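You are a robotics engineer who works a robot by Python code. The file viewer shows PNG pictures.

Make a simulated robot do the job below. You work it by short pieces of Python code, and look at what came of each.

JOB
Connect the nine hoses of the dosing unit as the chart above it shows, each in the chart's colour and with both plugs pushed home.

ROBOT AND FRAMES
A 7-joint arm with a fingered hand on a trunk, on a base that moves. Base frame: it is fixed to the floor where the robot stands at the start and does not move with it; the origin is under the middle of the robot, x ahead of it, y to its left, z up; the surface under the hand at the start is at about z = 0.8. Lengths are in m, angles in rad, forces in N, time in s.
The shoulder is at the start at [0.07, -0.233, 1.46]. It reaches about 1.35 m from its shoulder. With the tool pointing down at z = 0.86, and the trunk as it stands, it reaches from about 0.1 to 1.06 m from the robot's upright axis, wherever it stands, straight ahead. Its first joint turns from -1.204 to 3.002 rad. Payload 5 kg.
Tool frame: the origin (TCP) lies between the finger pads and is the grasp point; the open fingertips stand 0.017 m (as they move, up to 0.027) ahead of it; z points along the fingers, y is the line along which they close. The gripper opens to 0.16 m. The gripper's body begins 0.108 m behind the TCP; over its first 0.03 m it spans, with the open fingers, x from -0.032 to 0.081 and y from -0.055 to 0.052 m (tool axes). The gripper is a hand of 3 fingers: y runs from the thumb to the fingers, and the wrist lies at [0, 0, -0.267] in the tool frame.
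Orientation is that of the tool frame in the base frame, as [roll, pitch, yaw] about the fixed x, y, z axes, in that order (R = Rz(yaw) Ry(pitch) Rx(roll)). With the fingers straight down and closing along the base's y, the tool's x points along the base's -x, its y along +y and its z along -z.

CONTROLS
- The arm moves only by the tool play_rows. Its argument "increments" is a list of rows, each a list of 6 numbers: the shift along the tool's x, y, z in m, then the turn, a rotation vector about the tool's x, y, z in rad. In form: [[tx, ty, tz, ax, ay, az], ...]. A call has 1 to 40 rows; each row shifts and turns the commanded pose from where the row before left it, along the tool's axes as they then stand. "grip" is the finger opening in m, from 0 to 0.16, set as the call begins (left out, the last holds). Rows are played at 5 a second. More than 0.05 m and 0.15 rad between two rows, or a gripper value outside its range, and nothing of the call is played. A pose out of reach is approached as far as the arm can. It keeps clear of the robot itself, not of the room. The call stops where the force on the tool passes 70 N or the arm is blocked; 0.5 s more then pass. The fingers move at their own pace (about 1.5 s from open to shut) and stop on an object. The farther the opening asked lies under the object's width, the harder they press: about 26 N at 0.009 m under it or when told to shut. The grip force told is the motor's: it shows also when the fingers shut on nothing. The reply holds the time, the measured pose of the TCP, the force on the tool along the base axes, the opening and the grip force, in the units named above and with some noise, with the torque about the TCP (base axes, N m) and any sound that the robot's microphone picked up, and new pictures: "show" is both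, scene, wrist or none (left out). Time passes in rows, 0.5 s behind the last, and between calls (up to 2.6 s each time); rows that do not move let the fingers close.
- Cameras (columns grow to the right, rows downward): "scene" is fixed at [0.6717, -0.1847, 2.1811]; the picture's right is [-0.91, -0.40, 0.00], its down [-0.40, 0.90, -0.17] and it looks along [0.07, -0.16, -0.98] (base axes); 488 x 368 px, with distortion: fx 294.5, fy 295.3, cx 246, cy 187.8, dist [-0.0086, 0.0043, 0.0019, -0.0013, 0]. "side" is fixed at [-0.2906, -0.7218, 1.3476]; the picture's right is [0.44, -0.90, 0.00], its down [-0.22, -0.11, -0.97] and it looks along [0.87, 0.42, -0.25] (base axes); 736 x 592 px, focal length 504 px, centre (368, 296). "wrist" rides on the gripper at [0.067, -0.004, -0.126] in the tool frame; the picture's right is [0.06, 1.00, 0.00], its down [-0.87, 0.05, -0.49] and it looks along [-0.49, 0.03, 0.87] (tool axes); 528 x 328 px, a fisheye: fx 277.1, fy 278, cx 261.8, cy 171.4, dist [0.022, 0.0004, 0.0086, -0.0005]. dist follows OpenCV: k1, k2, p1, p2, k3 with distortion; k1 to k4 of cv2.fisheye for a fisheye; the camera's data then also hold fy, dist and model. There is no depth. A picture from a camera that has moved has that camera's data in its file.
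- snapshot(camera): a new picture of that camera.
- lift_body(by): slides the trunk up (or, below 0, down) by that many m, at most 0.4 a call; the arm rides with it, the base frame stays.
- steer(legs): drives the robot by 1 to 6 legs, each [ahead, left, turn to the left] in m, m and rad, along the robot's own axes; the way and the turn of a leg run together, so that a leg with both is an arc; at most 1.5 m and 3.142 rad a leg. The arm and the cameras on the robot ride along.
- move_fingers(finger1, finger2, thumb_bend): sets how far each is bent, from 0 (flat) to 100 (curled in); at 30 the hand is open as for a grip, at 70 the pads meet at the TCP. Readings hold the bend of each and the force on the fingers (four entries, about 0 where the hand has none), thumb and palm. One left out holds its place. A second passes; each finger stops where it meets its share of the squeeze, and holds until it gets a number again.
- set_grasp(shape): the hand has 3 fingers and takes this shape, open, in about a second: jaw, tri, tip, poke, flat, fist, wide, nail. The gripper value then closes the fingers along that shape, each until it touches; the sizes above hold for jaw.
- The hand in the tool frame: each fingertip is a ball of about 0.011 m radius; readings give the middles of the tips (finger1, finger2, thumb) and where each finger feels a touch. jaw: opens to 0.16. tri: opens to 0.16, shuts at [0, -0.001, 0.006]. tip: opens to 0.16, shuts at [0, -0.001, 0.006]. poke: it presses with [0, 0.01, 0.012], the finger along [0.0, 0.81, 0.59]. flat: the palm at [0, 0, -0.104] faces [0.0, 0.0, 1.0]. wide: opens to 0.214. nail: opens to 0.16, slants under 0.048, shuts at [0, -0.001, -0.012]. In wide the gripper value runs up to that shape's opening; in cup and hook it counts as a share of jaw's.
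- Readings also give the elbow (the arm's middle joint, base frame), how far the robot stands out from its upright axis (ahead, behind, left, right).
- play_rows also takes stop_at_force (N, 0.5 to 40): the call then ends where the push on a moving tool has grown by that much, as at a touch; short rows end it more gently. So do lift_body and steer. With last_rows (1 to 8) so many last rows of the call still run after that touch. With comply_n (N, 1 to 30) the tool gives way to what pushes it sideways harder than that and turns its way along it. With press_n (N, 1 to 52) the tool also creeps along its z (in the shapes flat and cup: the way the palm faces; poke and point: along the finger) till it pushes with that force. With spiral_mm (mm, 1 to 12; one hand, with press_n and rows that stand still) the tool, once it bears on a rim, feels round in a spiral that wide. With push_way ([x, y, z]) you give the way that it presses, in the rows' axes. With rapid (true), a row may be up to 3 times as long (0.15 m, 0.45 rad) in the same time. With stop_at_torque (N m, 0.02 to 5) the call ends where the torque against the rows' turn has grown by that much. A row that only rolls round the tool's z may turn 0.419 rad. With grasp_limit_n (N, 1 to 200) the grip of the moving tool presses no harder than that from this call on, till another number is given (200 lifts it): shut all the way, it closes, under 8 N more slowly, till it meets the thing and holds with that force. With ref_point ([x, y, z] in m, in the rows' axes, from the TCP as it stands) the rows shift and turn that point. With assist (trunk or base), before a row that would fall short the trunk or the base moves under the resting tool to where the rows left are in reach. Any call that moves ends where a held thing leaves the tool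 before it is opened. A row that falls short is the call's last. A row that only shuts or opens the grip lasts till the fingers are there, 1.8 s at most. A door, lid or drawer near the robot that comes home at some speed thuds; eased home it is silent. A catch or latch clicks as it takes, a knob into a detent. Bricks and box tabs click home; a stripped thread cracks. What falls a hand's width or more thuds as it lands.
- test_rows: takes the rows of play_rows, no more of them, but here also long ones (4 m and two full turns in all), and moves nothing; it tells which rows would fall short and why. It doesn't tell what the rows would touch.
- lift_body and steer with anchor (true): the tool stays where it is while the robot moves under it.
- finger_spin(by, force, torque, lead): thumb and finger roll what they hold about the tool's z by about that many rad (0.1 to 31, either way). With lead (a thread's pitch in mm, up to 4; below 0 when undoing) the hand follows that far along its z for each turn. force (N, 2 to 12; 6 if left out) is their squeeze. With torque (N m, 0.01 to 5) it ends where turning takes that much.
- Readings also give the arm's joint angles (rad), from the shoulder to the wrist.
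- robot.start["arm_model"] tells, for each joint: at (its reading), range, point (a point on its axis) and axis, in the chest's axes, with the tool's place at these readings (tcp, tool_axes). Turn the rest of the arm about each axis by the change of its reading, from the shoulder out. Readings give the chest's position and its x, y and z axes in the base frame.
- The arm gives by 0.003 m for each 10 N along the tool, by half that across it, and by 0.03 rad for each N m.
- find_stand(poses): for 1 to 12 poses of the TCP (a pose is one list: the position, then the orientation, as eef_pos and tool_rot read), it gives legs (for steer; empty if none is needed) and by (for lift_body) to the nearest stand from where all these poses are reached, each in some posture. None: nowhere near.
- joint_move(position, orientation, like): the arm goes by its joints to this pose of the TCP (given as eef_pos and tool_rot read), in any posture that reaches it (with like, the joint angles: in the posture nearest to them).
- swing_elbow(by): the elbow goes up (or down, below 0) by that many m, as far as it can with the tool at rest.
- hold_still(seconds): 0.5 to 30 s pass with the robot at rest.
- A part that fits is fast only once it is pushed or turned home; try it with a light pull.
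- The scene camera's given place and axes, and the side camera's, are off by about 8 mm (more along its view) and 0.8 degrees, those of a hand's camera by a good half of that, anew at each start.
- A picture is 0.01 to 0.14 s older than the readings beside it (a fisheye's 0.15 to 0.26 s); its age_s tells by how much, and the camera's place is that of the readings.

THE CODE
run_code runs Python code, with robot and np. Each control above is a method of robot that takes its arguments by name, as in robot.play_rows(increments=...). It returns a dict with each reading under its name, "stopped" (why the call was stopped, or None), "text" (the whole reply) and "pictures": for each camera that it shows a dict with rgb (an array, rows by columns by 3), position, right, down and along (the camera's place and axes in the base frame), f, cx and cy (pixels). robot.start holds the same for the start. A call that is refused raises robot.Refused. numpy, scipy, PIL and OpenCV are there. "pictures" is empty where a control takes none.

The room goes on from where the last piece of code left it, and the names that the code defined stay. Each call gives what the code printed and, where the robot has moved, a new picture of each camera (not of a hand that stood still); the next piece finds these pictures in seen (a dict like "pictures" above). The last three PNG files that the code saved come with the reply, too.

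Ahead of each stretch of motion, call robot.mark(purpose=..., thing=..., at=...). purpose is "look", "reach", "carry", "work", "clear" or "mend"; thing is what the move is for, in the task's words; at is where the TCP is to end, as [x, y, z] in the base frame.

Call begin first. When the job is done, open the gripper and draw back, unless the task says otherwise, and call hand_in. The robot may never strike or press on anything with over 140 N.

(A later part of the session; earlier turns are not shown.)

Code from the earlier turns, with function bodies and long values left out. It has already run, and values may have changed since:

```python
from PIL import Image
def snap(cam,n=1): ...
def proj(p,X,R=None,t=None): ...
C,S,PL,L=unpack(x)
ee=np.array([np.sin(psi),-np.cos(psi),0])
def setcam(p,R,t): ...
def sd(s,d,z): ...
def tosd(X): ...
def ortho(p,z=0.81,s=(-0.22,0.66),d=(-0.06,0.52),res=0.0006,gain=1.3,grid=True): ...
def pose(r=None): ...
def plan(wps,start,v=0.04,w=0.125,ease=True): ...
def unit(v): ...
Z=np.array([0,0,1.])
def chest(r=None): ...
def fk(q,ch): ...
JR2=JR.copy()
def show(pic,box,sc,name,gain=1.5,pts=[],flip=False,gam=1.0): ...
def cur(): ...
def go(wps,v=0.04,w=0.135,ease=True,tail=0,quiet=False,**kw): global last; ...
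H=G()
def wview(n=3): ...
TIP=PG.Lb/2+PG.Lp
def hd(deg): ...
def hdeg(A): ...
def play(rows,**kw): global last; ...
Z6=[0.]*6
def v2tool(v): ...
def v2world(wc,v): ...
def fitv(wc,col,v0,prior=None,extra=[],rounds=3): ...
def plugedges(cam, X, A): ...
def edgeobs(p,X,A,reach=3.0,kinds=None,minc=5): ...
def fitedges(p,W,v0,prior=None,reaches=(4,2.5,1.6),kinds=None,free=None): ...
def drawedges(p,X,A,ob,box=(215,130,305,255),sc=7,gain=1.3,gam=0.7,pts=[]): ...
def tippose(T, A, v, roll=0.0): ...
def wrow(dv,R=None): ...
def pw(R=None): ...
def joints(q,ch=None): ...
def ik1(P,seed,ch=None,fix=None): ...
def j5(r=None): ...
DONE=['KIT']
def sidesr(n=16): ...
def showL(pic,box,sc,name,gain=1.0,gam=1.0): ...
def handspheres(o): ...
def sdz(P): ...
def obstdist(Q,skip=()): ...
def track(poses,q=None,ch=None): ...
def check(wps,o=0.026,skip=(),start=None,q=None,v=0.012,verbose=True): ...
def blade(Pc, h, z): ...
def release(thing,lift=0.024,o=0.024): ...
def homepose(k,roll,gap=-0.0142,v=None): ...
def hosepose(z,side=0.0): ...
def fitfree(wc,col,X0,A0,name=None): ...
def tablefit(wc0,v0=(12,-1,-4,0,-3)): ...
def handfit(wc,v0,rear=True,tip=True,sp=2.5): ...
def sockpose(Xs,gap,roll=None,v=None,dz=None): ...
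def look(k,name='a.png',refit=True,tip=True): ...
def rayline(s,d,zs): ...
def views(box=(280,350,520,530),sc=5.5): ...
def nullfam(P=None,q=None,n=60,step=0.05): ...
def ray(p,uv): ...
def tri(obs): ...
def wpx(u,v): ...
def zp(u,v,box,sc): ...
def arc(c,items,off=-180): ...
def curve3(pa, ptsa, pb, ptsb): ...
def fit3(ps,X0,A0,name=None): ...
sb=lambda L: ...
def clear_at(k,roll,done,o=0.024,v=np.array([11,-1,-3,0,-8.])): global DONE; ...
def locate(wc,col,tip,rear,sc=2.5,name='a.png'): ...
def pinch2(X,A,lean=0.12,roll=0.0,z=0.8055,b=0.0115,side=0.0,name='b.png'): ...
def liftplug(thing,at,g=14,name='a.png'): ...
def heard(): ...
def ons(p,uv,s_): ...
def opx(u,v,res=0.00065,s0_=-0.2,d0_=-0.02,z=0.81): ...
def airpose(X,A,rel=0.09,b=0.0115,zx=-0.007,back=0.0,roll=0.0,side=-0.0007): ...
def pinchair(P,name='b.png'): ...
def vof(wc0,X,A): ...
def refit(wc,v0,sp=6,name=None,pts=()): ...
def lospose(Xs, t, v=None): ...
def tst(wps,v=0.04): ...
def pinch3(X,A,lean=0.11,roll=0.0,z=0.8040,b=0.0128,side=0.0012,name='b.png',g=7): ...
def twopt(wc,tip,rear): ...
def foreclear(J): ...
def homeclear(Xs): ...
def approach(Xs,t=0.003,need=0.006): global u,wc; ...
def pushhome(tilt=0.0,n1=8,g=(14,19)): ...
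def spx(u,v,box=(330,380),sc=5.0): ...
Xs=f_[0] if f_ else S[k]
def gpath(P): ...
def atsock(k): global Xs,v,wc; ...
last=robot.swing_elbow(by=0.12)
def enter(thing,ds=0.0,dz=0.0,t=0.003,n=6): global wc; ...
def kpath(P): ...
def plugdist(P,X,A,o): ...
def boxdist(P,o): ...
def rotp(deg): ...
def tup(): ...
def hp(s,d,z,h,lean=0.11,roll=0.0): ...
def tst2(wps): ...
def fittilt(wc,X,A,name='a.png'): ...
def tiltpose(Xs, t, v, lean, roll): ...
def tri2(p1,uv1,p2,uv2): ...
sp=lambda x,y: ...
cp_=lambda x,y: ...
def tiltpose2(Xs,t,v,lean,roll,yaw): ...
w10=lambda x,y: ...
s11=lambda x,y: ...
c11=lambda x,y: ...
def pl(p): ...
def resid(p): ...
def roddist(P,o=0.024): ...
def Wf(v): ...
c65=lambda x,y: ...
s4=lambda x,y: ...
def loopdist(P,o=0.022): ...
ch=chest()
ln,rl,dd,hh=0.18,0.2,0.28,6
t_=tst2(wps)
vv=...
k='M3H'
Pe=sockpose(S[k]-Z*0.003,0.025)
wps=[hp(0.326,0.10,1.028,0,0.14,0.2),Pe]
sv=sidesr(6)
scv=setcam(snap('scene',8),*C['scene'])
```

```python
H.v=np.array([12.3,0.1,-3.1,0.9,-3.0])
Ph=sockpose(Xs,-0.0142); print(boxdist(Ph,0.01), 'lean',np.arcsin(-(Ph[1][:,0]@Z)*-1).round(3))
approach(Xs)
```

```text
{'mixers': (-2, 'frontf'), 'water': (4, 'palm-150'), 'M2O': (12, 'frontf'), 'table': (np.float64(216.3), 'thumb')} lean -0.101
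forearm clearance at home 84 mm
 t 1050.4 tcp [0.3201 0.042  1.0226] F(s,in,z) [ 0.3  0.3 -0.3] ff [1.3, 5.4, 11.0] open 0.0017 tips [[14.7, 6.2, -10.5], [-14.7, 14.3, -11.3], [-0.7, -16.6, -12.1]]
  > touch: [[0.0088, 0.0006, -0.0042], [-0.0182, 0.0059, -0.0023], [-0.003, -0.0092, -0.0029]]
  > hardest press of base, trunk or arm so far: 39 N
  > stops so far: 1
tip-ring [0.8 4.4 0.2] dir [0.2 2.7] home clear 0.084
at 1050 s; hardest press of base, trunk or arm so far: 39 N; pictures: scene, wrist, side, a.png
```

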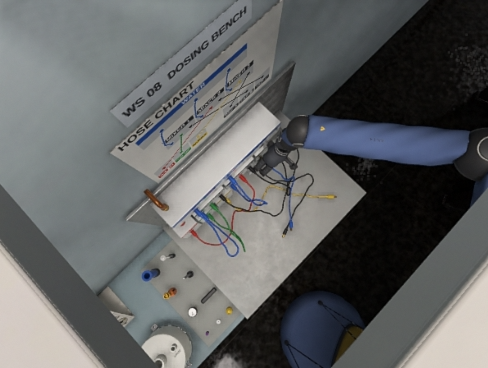

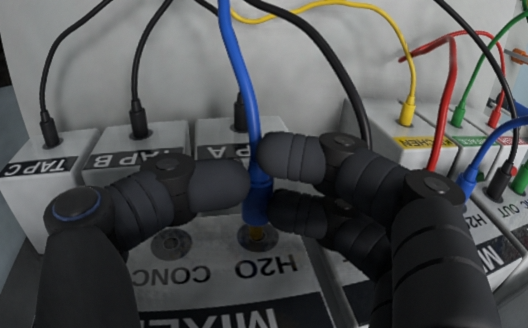

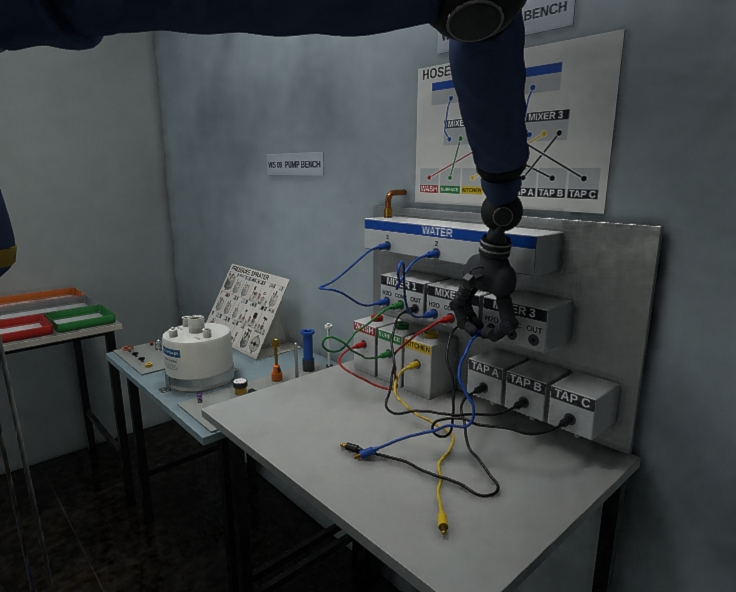

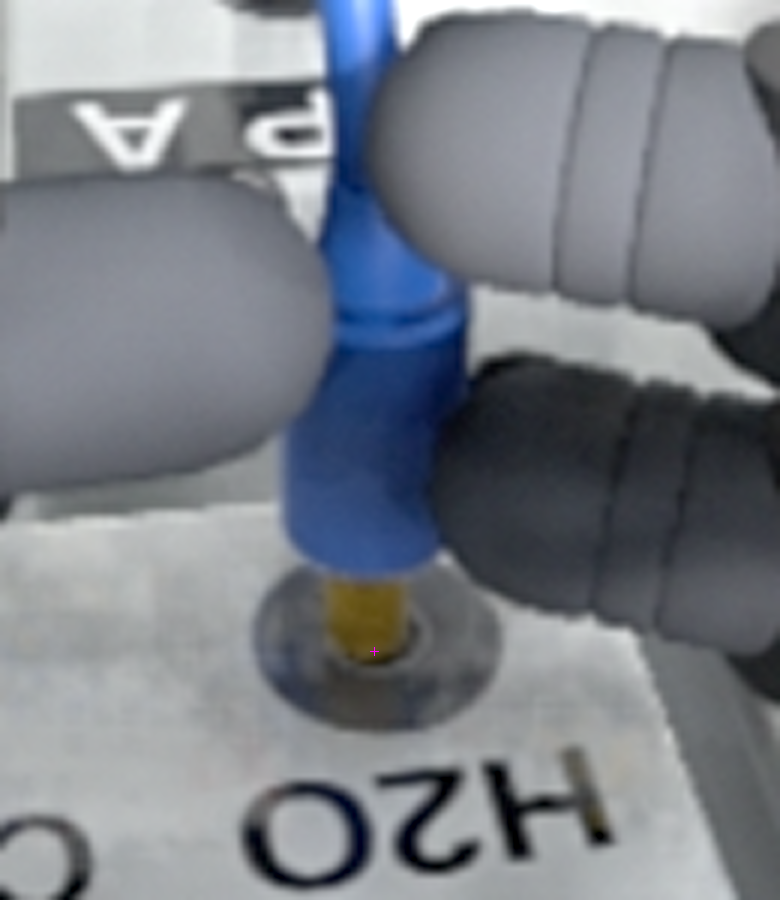

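```python
wc=wview(); v=refit(wc,H.v,name='a.png',pts=[Xs]); show(wc,(195,130,325,280),6,'b.png',1.6,gam=0.7)
Xp,Ap=v2world(wc,v); print('tip-ring',((tosd(Xp+Ap*TIP)-tosd(Xs))*1000).round(1),'dir',np.degrees([Ap@ee,Ap[2]]).round(1))
```

```text
refit [12.3 -0.1 -4.9  1.4 -4.4] score 24.1 {0: (9, -0.08), 1: (7, -0.54), 2: (5, 0.08), 3: (8, 0.03), 4: (2, -1.3), 5: (7, 0.13)}
tip-ring [1.  4.5 1.3] dir [-0.6  1.4]
at 1050 s; hardest press of base, trunk or arm so far: 39 N; pictures: a.png, b.png
```

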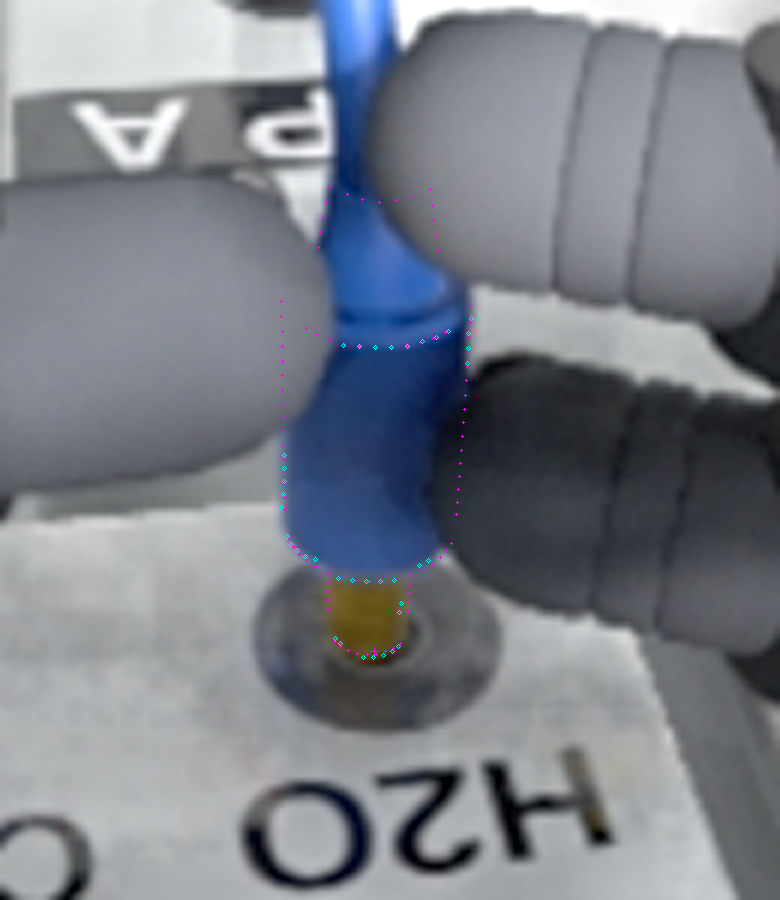

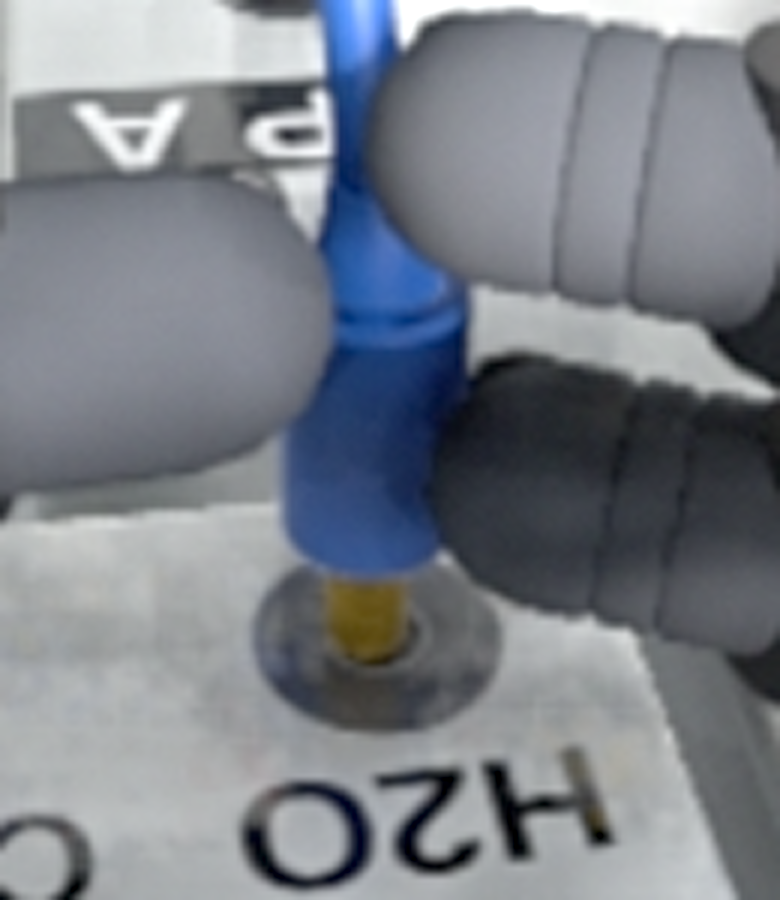

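```python
H.v=np.array([12.3,0.0,-4.0,1.2,-3.7])
enter('blue hose plug into MIXER 3 H2O',ds=-0.001,dz=0.0009,t=0.003,n=7)
print(tosd(pose()[0]).round(4))
```

```text
t 1052.3 tcp [0.3187 0.0375 1.0213] F(s,in,z) [ 0.4 -2.  -0.1] ff [1.0, 7.3, 13.1] open 0.0016 tips [[14.7, 6.2, -10.5], [-14.7, 14.3, -11.3], [-0.7, -16.6, -12.1]]
  > touch: [[0.0094, 0.0012, -0.0047], [-0.0193, 0.0059, -0.0032], [-0.0033, -0.009, -0.0015]]
  > hardest press of base, trunk or arm so far: 39 N
  > stops so far: 1
home clear 0.084 j5 [0.374 0.086 1.373]
[0.3187 0.0375 1.0213]
at 1052 s; hardest press of base, trunk or arm so far: 39 N; pictures: scene, wrist, side, a.png
```

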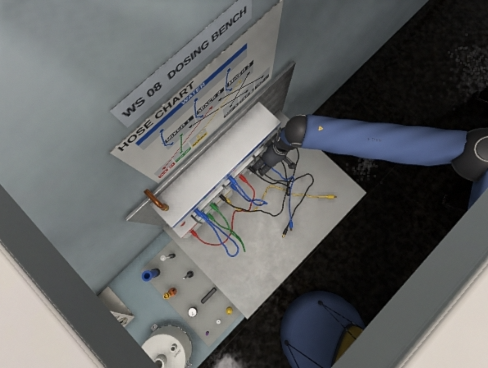

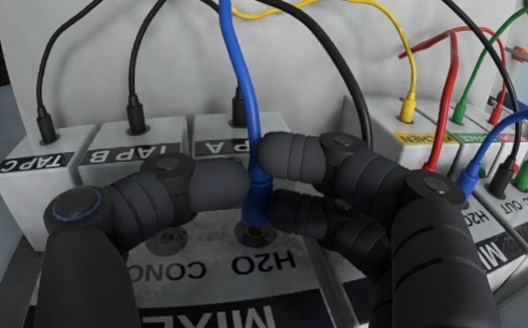

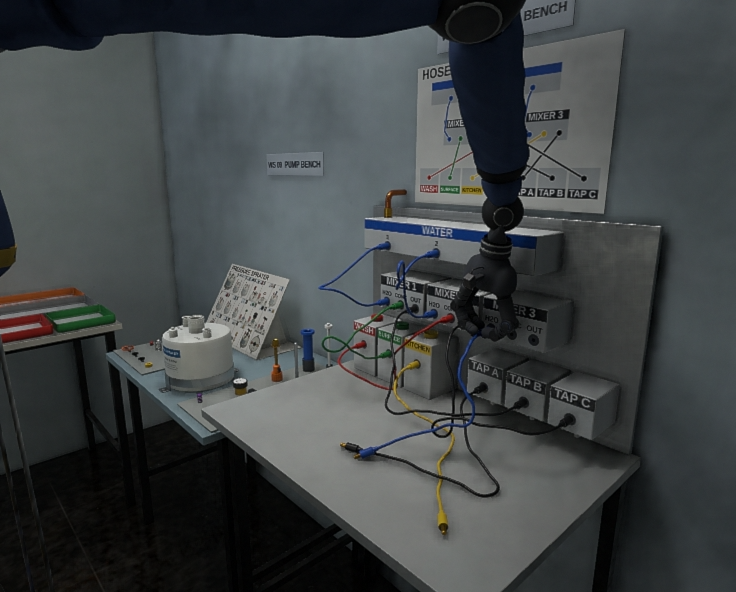

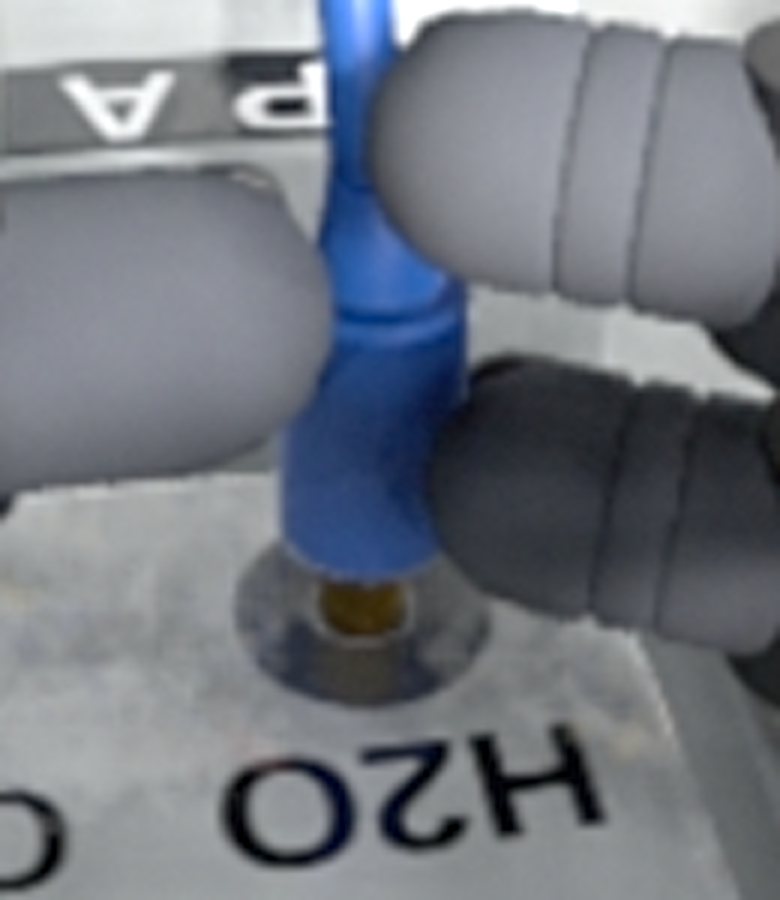

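```python
w=pushhome(tilt=0.015); print(tosd(pose()[0]).round(4))
```

```text
t 1054.1 tcp [0.3186 0.0325 1.0217] F(s,in,z) [ 0.1 -7.9  0.2] ff [3.4, 8.1, 14.6] open 0.001 tips [[14.7, 6.2, -10.5], [-15.8, 13.9, -10.5], [-0.7, -16.6, -12.1]]
  > touch: [[0.0089, 0.0009, -0.0028], [-0.0191, 0.0062, -0.0029], [-0.0022, -0.0097, -0.0027]]
  > hardest press of base, trunk or arm so far: 39 N
  > stops so far: 1
 t 1056.7 tcp [0.318  0.0317 1.0222] F(s,in,z) [ -0.4 -14.9   1.6] ff [9.5, 10.6, 18.8] open 0.001 tips [[14.7, 6.2, -10.5], [-15.8, 13.9, -10.5], [-0.7, -16.6, -12.1]]
  > touch: [[0.0098, 0.0007, -0.0011], [-0.0186, 0.0061, -0.0038], [-0.0037, -0.0094, -0.0025]]
  > hardest press of base, trunk or arm so far: 39 N
  > stops so far: 1
[] [0.374 0.084 1.374]
[0.318  0.0317 1.0222]
at 1057 s; hardest press of base, trunk or arm so far: 39 N; pictures: scene, wrist, side, a.png
```

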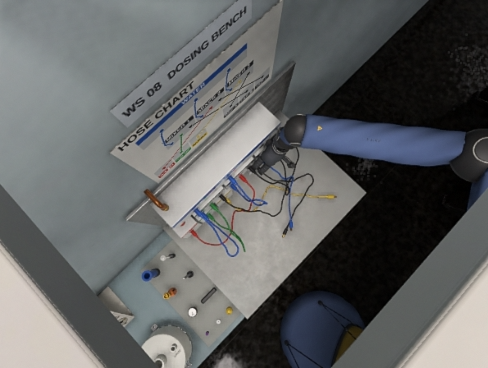

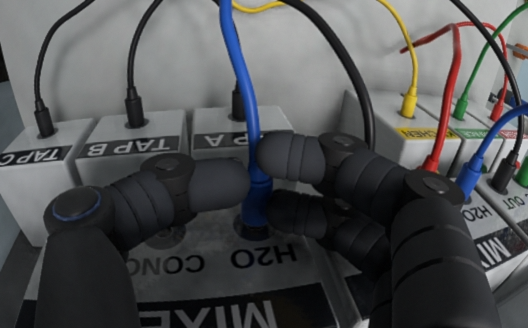

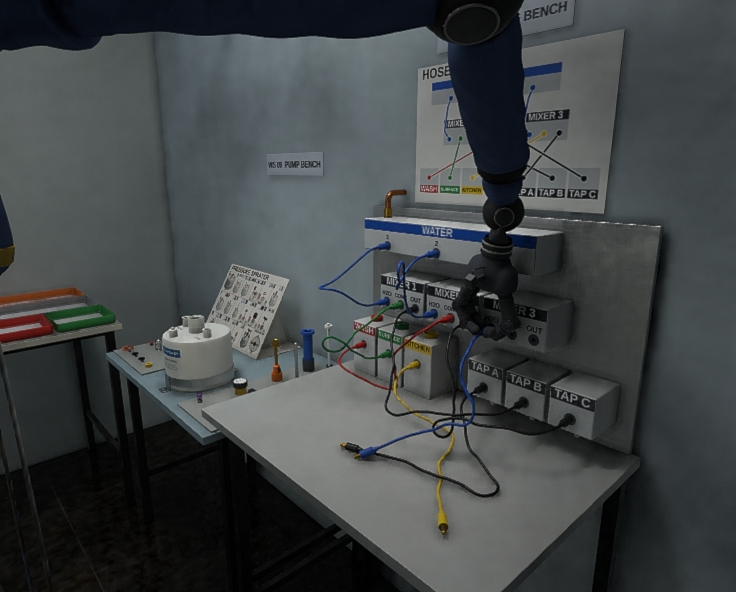

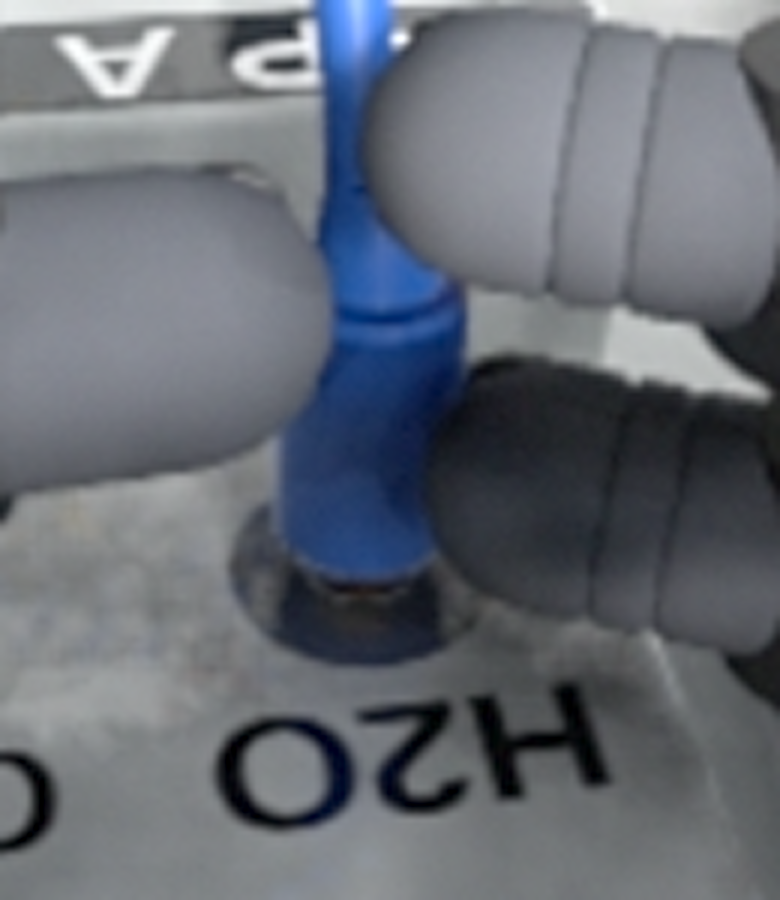

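```python
print(boxdist(pose(),0.01))
play([Z6]*10,press_n=22,push_way=pw(),grip=0.0,grasp_limit_n=24)
print(heard(),j5().round(3)); w=wview(); show(w,(195,130,325,280),6,'a.png',1.6,gam=0.7)
```

```text
{'mixers': (6, 'frontf'), 'water': (12, 'palm-150'), 'M2O': (11, 'frontf'), 'table': (np.float64(216.5), 'thumb')}
 t 1058.9 tcp [0.3173 0.0306 1.0221] F(s,in,z) [ -0.2 -20.5   2.6] ff [13.4, 12.3, 23.4] open 0.0006 tips [[14.7, 6.2, -10.5], [-15.8, 13.9, -10.5], [-0.7, -16.6, -12.1]]
  > touch: [[0.0086, 0.0016, -0.0024], [-0.0177, 0.0057, -0.0018], [-0.0048, -0.0086, -0.0014]]
  > hardest press of base, trunk or arm so far: 39 N
  > stops so far: 1
[] [0.372 0.082 1.374]
at 1059 s; hardest press of base, trunk or arm so far: 39 N; pictures: scene, wrist, side, a.png
```

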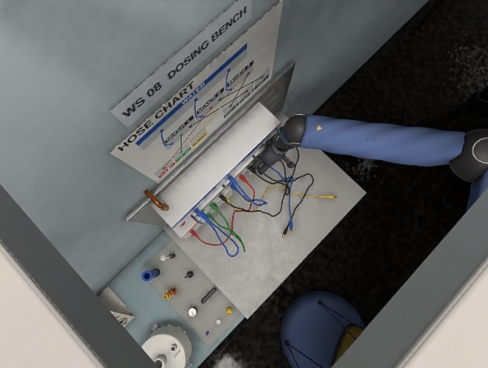

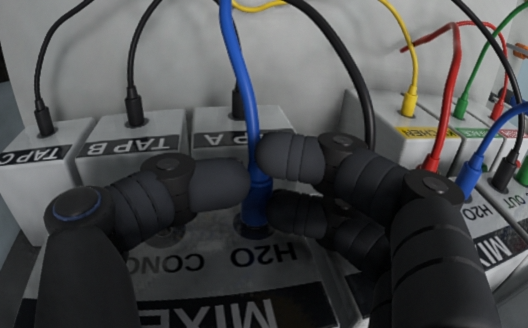

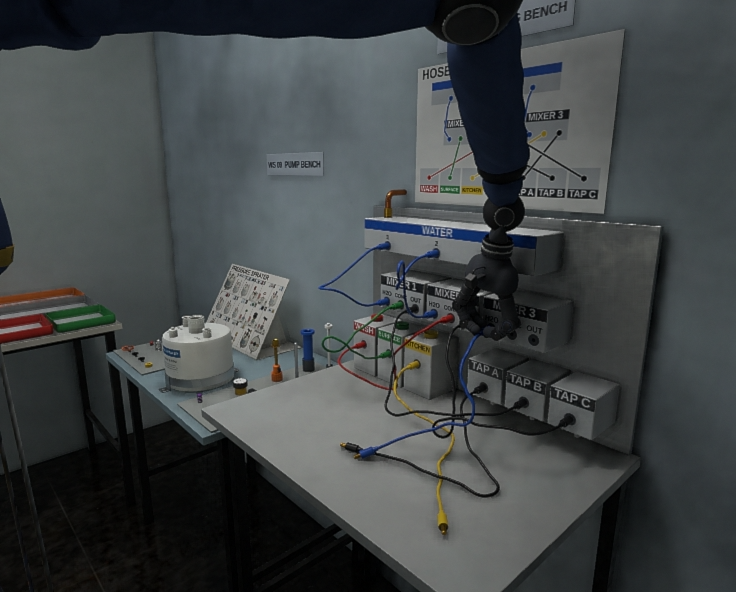

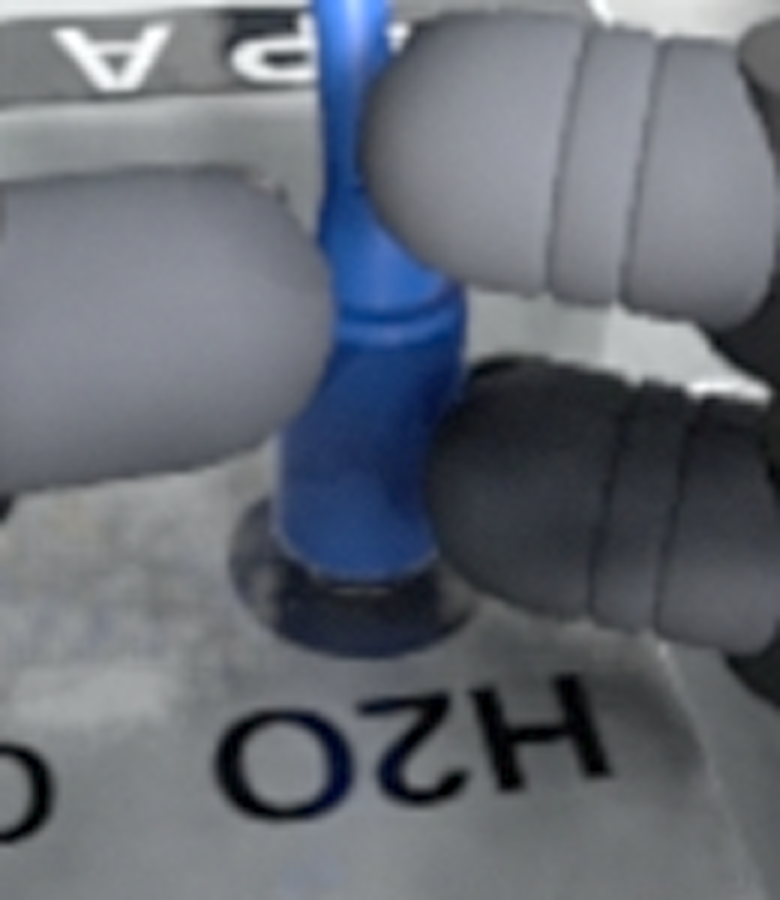

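```python
play([Z6]*10,press_n=27,push_way=pw(),grip=0.0,grasp_limit_n=26)
print(heard(),j5().round(3)); w=wview(); show(w,(195,130,325,280),6,'a.png',1.6,gam=0.7)
```

```text
t 1061.1 tcp [0.3184 0.0273 1.023 ] F(s,in,z) [ -1.3 -23.8   2.8] ff [21.6, 14.6, 24.8] open 0.0005 tips [[14.2, 6.1, -12.2], [-15.8, 13.9, -10.5], [-0.7, -16.6, -12.1]]
  > touch: [[0.0092, 0.0017, -0.0026], [-0.0192, 0.006, -0.0013], [-0.0038, -0.0087, -0.0028]]
  > heard: snap
  > hardest press of base, trunk or arm so far: 39 N
  > stops so far: 1
['heard: snap'] [0.372 0.079 1.375]
at 1061 s; hardest press of base, trunk or arm so far: 39 N; pictures: scene, wrist, side, a.png
```

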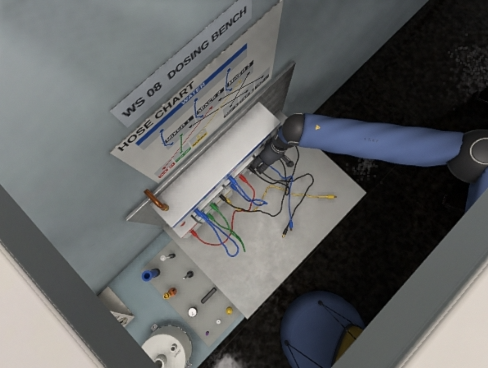

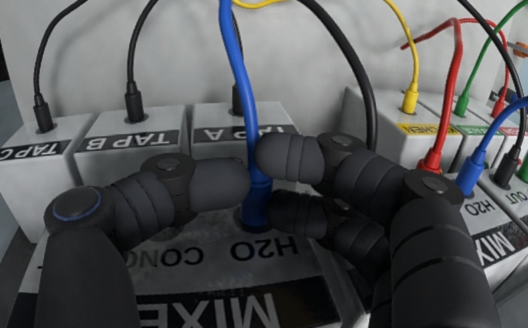

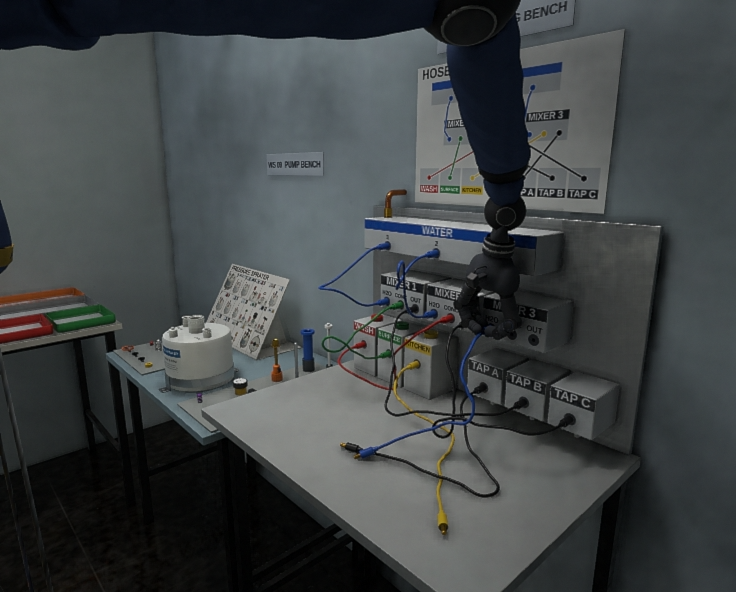

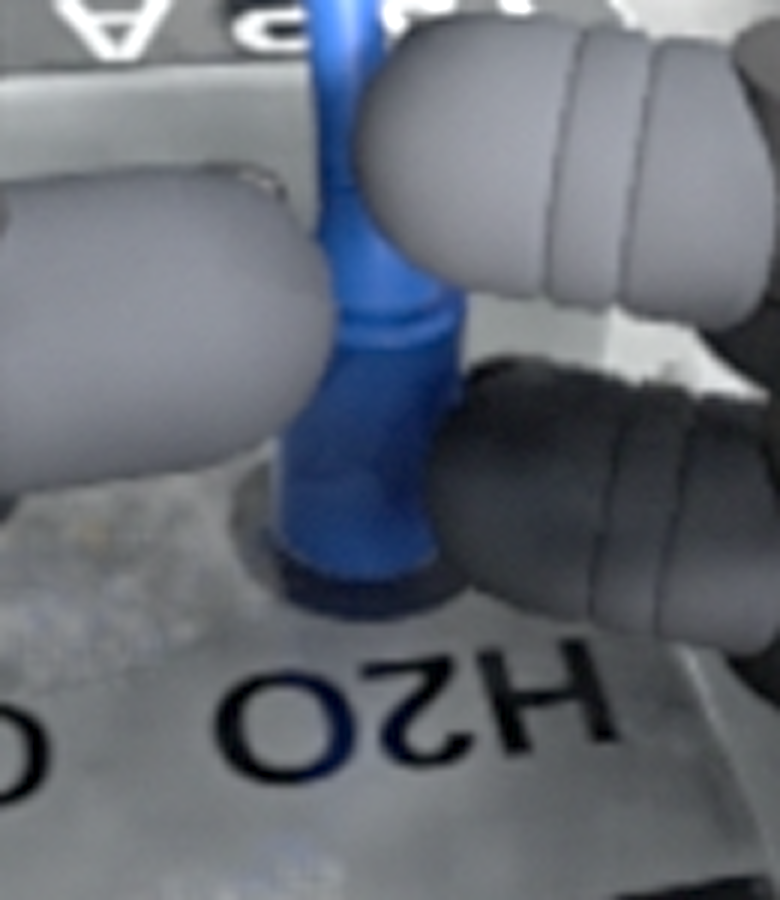

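```python
release('blue hose plug in MIXER 3 H2O',lift=0.026,o=0.02); DONE.append('M3H')
wc=views(box=(310,380,530,550),sc=5.5)
scv=setcam(snap('scene',10),*C['scene']); Image.fromarray(ortho(scv,z=0.81,s=(0.12,0.52),d=(0.1,0.44),res=0.00035)).save('c.png')
```

```text
t 1063.0 tcp [0.3216 0.0292 1.0485] F(s,in,z) [0.2 0.1 0.1] ff [0.0, 0.0, 0.0] open 0.0203 tips [[15.3, 21.2, -11.9], [-14.7, 21.1, -11.1], [0.1, -22.8, -13.4]]
  > hardest press of base, trunk or arm so far: 39 N
  > stops so far: 1
at 1063 s; hardest press of base, trunk or arm so far: 39 N; pictures: scene, wrist, side, a.png, b.png, c.png
```

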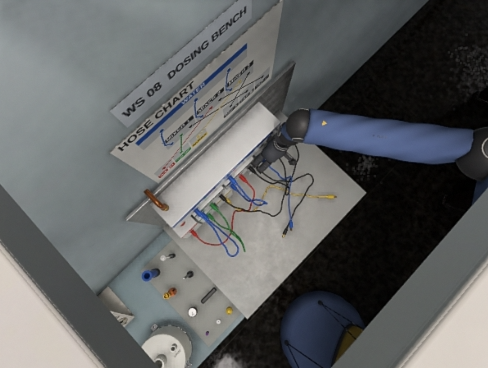

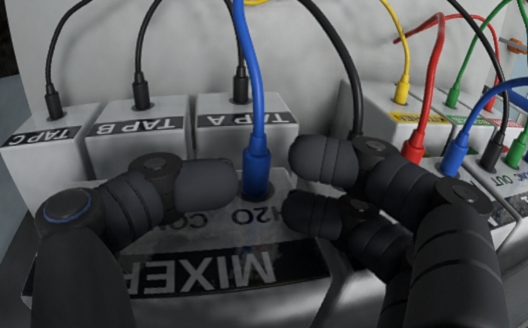

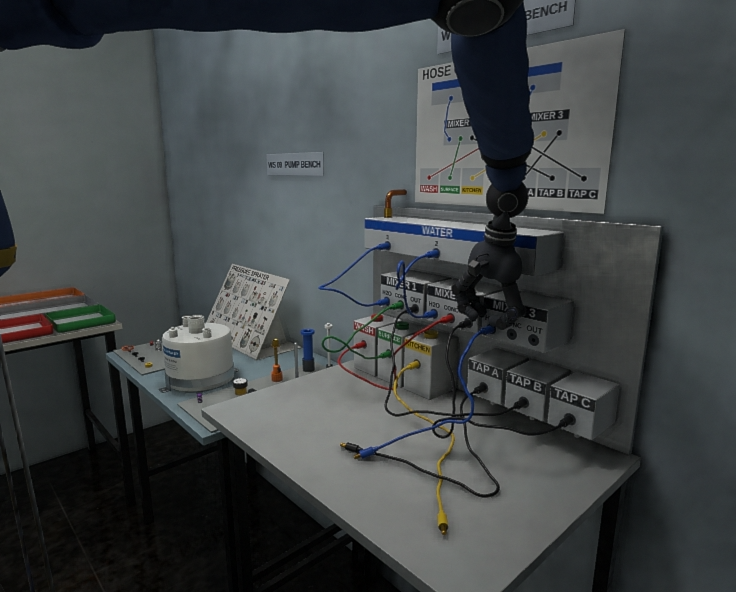

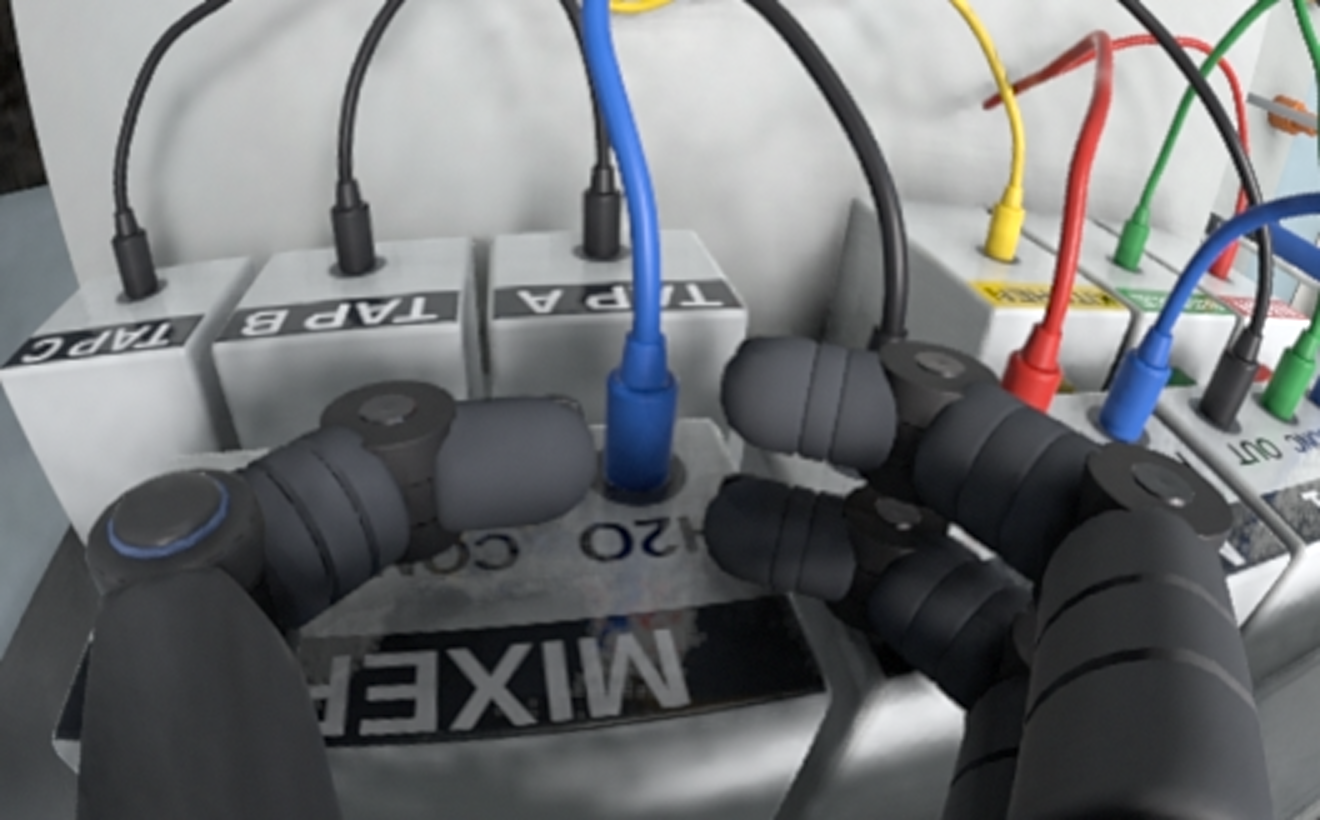

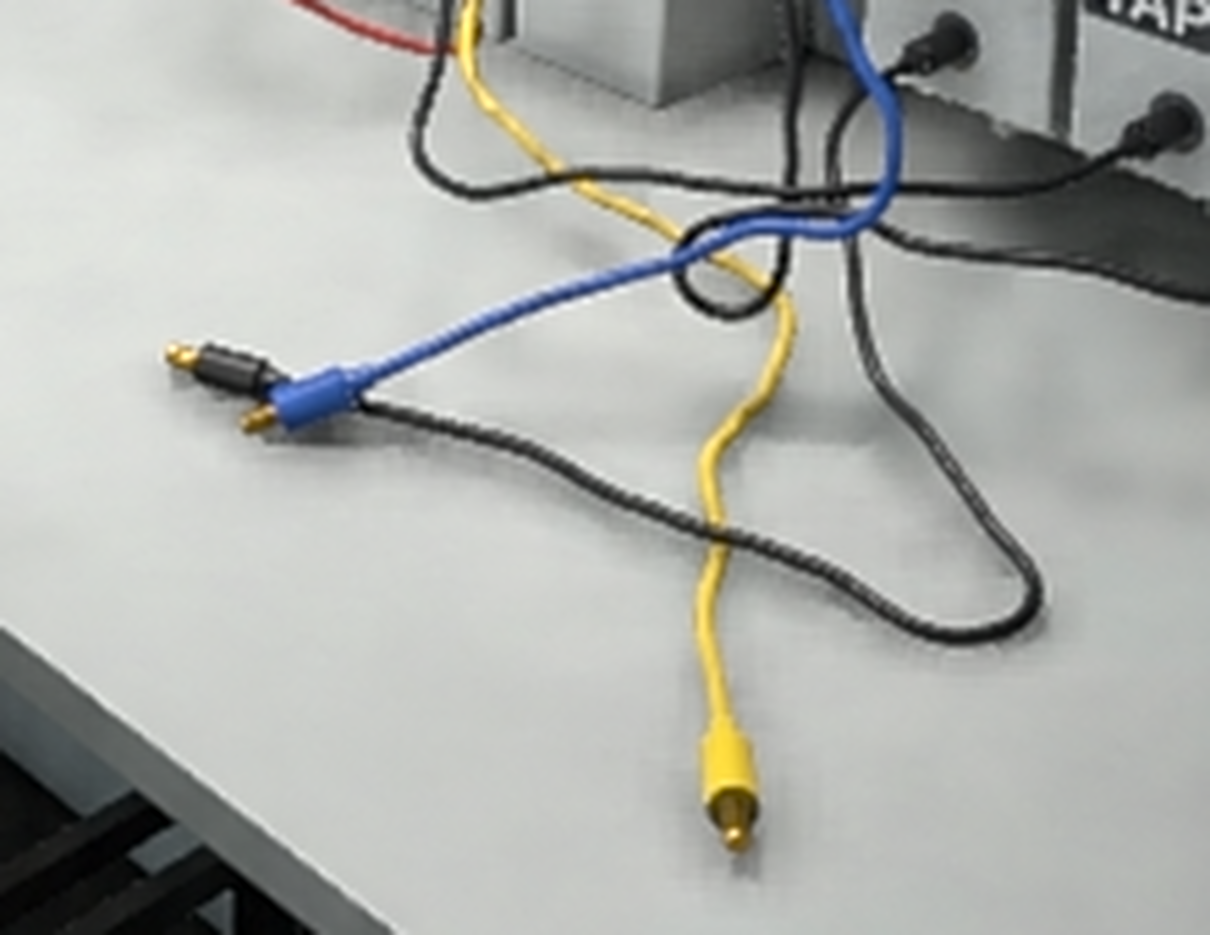

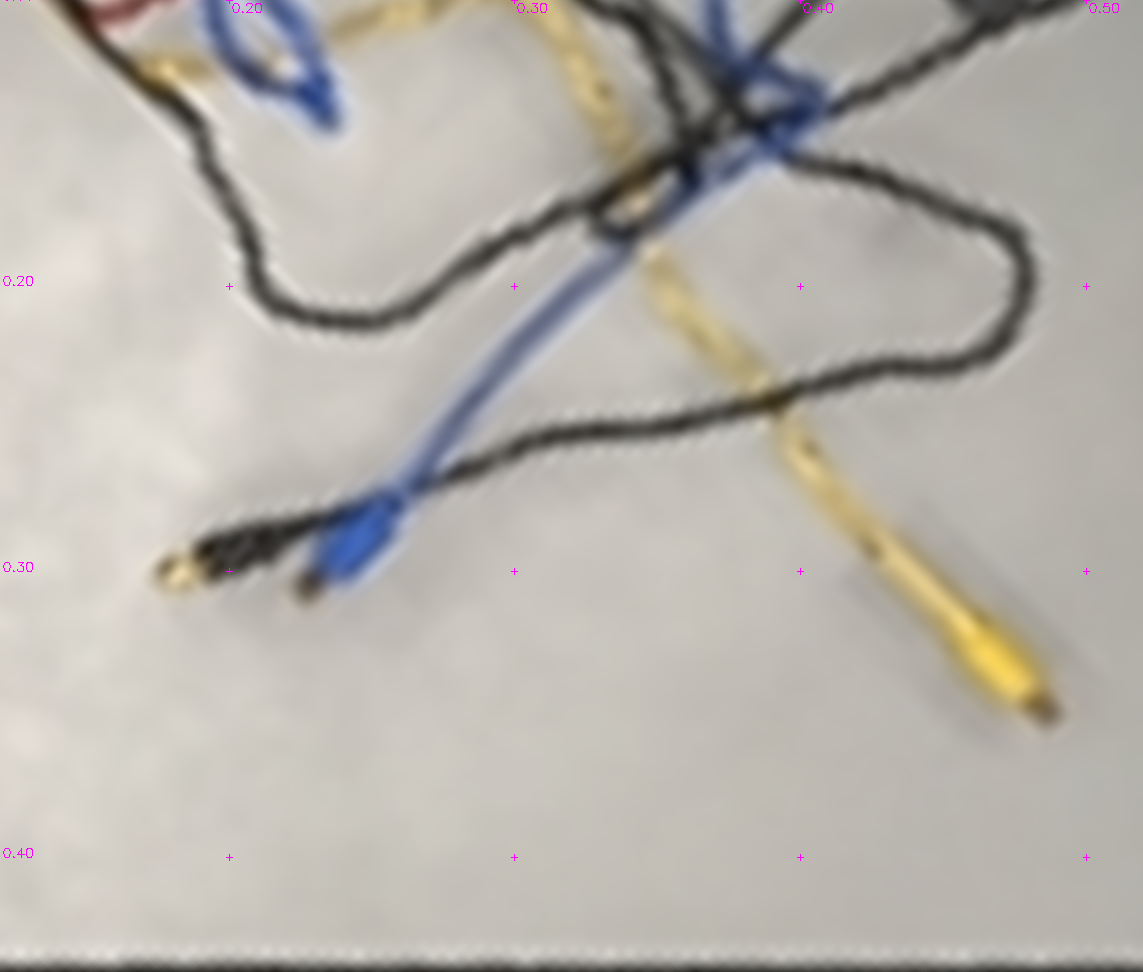

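```python
sv=sidesr(6)
def sp(x,y,box=(310,380),sc=5.5): return (x/sc+box[0]-0.4,y/sc+box[1]-0.4)
def op(x,y,s0=0.12,d0_=0.1,res=0.00035): return proj(scv,sd(s0+x*res,d0_+y*res,0.81))
for nm,a,b in (('tip',(243,426),(298,597)),('rear',(372,376),(405,490)),('Katip',(166,353),(158,577)),('Ytip',(736,848),(1056,720)),('hose',(560,295),(520,350))):
    print(nm,tri2(scv,np.ravel(op(*b)),sv,sp(*a)))
```

```text
tip (array([0.226, 0.309, 0.802]), np.float64(1.5))
rear (array([0.259, 0.272, 0.822]), np.float64(4.1))
Katip (array([0.175, 0.302, 0.807]), np.float64(0.5))
Ytip (array([0.49 , 0.352, 0.808]), np.float64(0.4))
hose (array([0.296, 0.22 , 0.85 ]), np.float64(3.6))
at 1063 s; hardest press of base, trunk or arm so far: 39 N; pictures: none, as the robot has not moved
```

```python
Tt=sd(0.226,0.309,0.803); Rt=sd(0.259,0.272,0.822); A=unit(Tt-Rt); X=(Tt-A*TIP+Rt+A*0.023)/2; print(tosd(X).round(4),hdeg(A),np.degrees(np.arcsin(A[2])))
Ph=airpose(X,A,rel=0.075,b=0.0126,zx=-0.0052,side=-0.0008,back=0.028)
print(tosd(Ph[0]).round(3))
wps=[hp(0.325,0.075,1.058,0,0.10,0.18),hp(0.33,0.16,1.05,20,0.06,0.12),hp(0.31,0.245,0.99,75,-0.03,0.05),hp(0.265,0.29,0.92,122,-0.2,0.0),airpose(X,A,rel=0.075,b=0.0126,zx=-0.0052,side=-0.0008,back=0.055),Ph]
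print(tst2(wps)); check(wps,0.021)
hosepts=[sd(*p) for p in ((0.19,0.14,1.05),(0.19,0.14,1.12),(0.16,0.12,1.15),(0.21,0.2,0.87),(0.25,0.21,0.86),(0.19,0.16,0.9),(0.296,0.22,0.85),(0.38,0.15,0.9),(0.33,0.09,1.0),(0.32,0.06,1.025),(0.34,0.12,0.96))]
def ptsdist(wps,pts,o=0.021,start=None):
    c,r,nm=handspheres(o); c=np.vstack([c,[0,0,-0.30],[0,0,-0.34]]); r=np.r_[r,0.045,0.055]; out=[]
    ps=plan(wps,cur() if start is None else start,0.01,0.08,False)
    for L in pts:
        out.append(round(min((np.linalg.norm(P[0]+c@P[1].T-L,axis=1)-r).min() for P in ps)*1000))
    return out
print(ptsdist(wps,hosepts))
```

```text
[0.2436 0.2892 0.8131] 138.27048792318357 -20.96847062907009
[0.248 0.286 0.839]
14
every row is in reach
fingertips at the last pose, as now bent (base frame): [[0.498, -0.349, 0.854], [0.485, -0.324, 0.844], [0.53, -0.317, 0.85]]
37 steps; {'mixers': (14, 'frontf', 0), 'water': (21, 'frontf', 0)} q end [ 1.53  1.02 -2.4   1.92 -0.85 -0.56 -1.21] min margin j3 0.17 j5 [0.199 0.314 1.184]
[85, 66, 99, 43, 50, 78, 66, 116, 57, 34, 77]
at 1063 s; hardest press of base, trunk or arm so far: 39 N; pictures: scene, wrist, side
```

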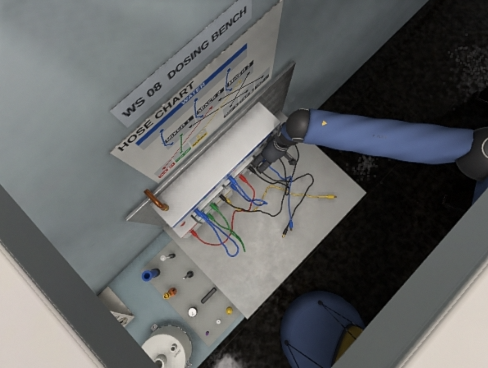

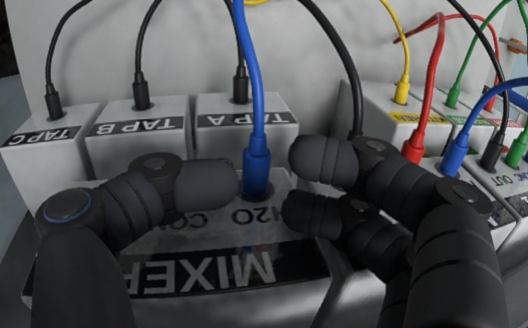

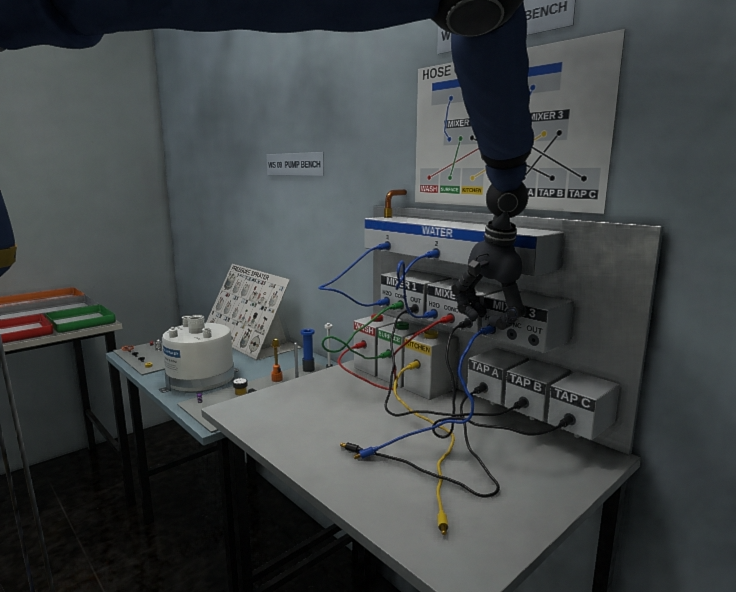

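```python
robot.mark(purpose='reach',thing='other plug of the blue hose',at=[float(v) for v in Ph[0]])
go(wps,v=0.035,w=0.13,tail=3,grip=0.021)
wc=wview(); show(wc,(0,0,528,328),2.5,'a.png',1.2,gam=0.8); show(wc,(185,100,335,250),7,'b.png',1.5,gam=0.8)
sv2=sidesr(6); showL(sv2,(310,380,530,550),5.5,'c.png',1.5,0.85)
```

```text
t 1068.6 tcp [0.2482 0.2853 0.8376] F(s,in,z) [-0.4  0.3  0. ] ff [0.0, 0.0, 0.1] open 0.0214 tips [[15.3, 21.2, -11.9], [-15.0, 21.2, -11.4], [0.1, -22.8, -13.4]]
  > hardest press of base, trunk or arm so far: 39 N
  > stops so far: 1
at 1069 s; hardest press of base, trunk or arm so far: 39 N; pictures: scene, wrist, side, a.png, b.png, c.png
```

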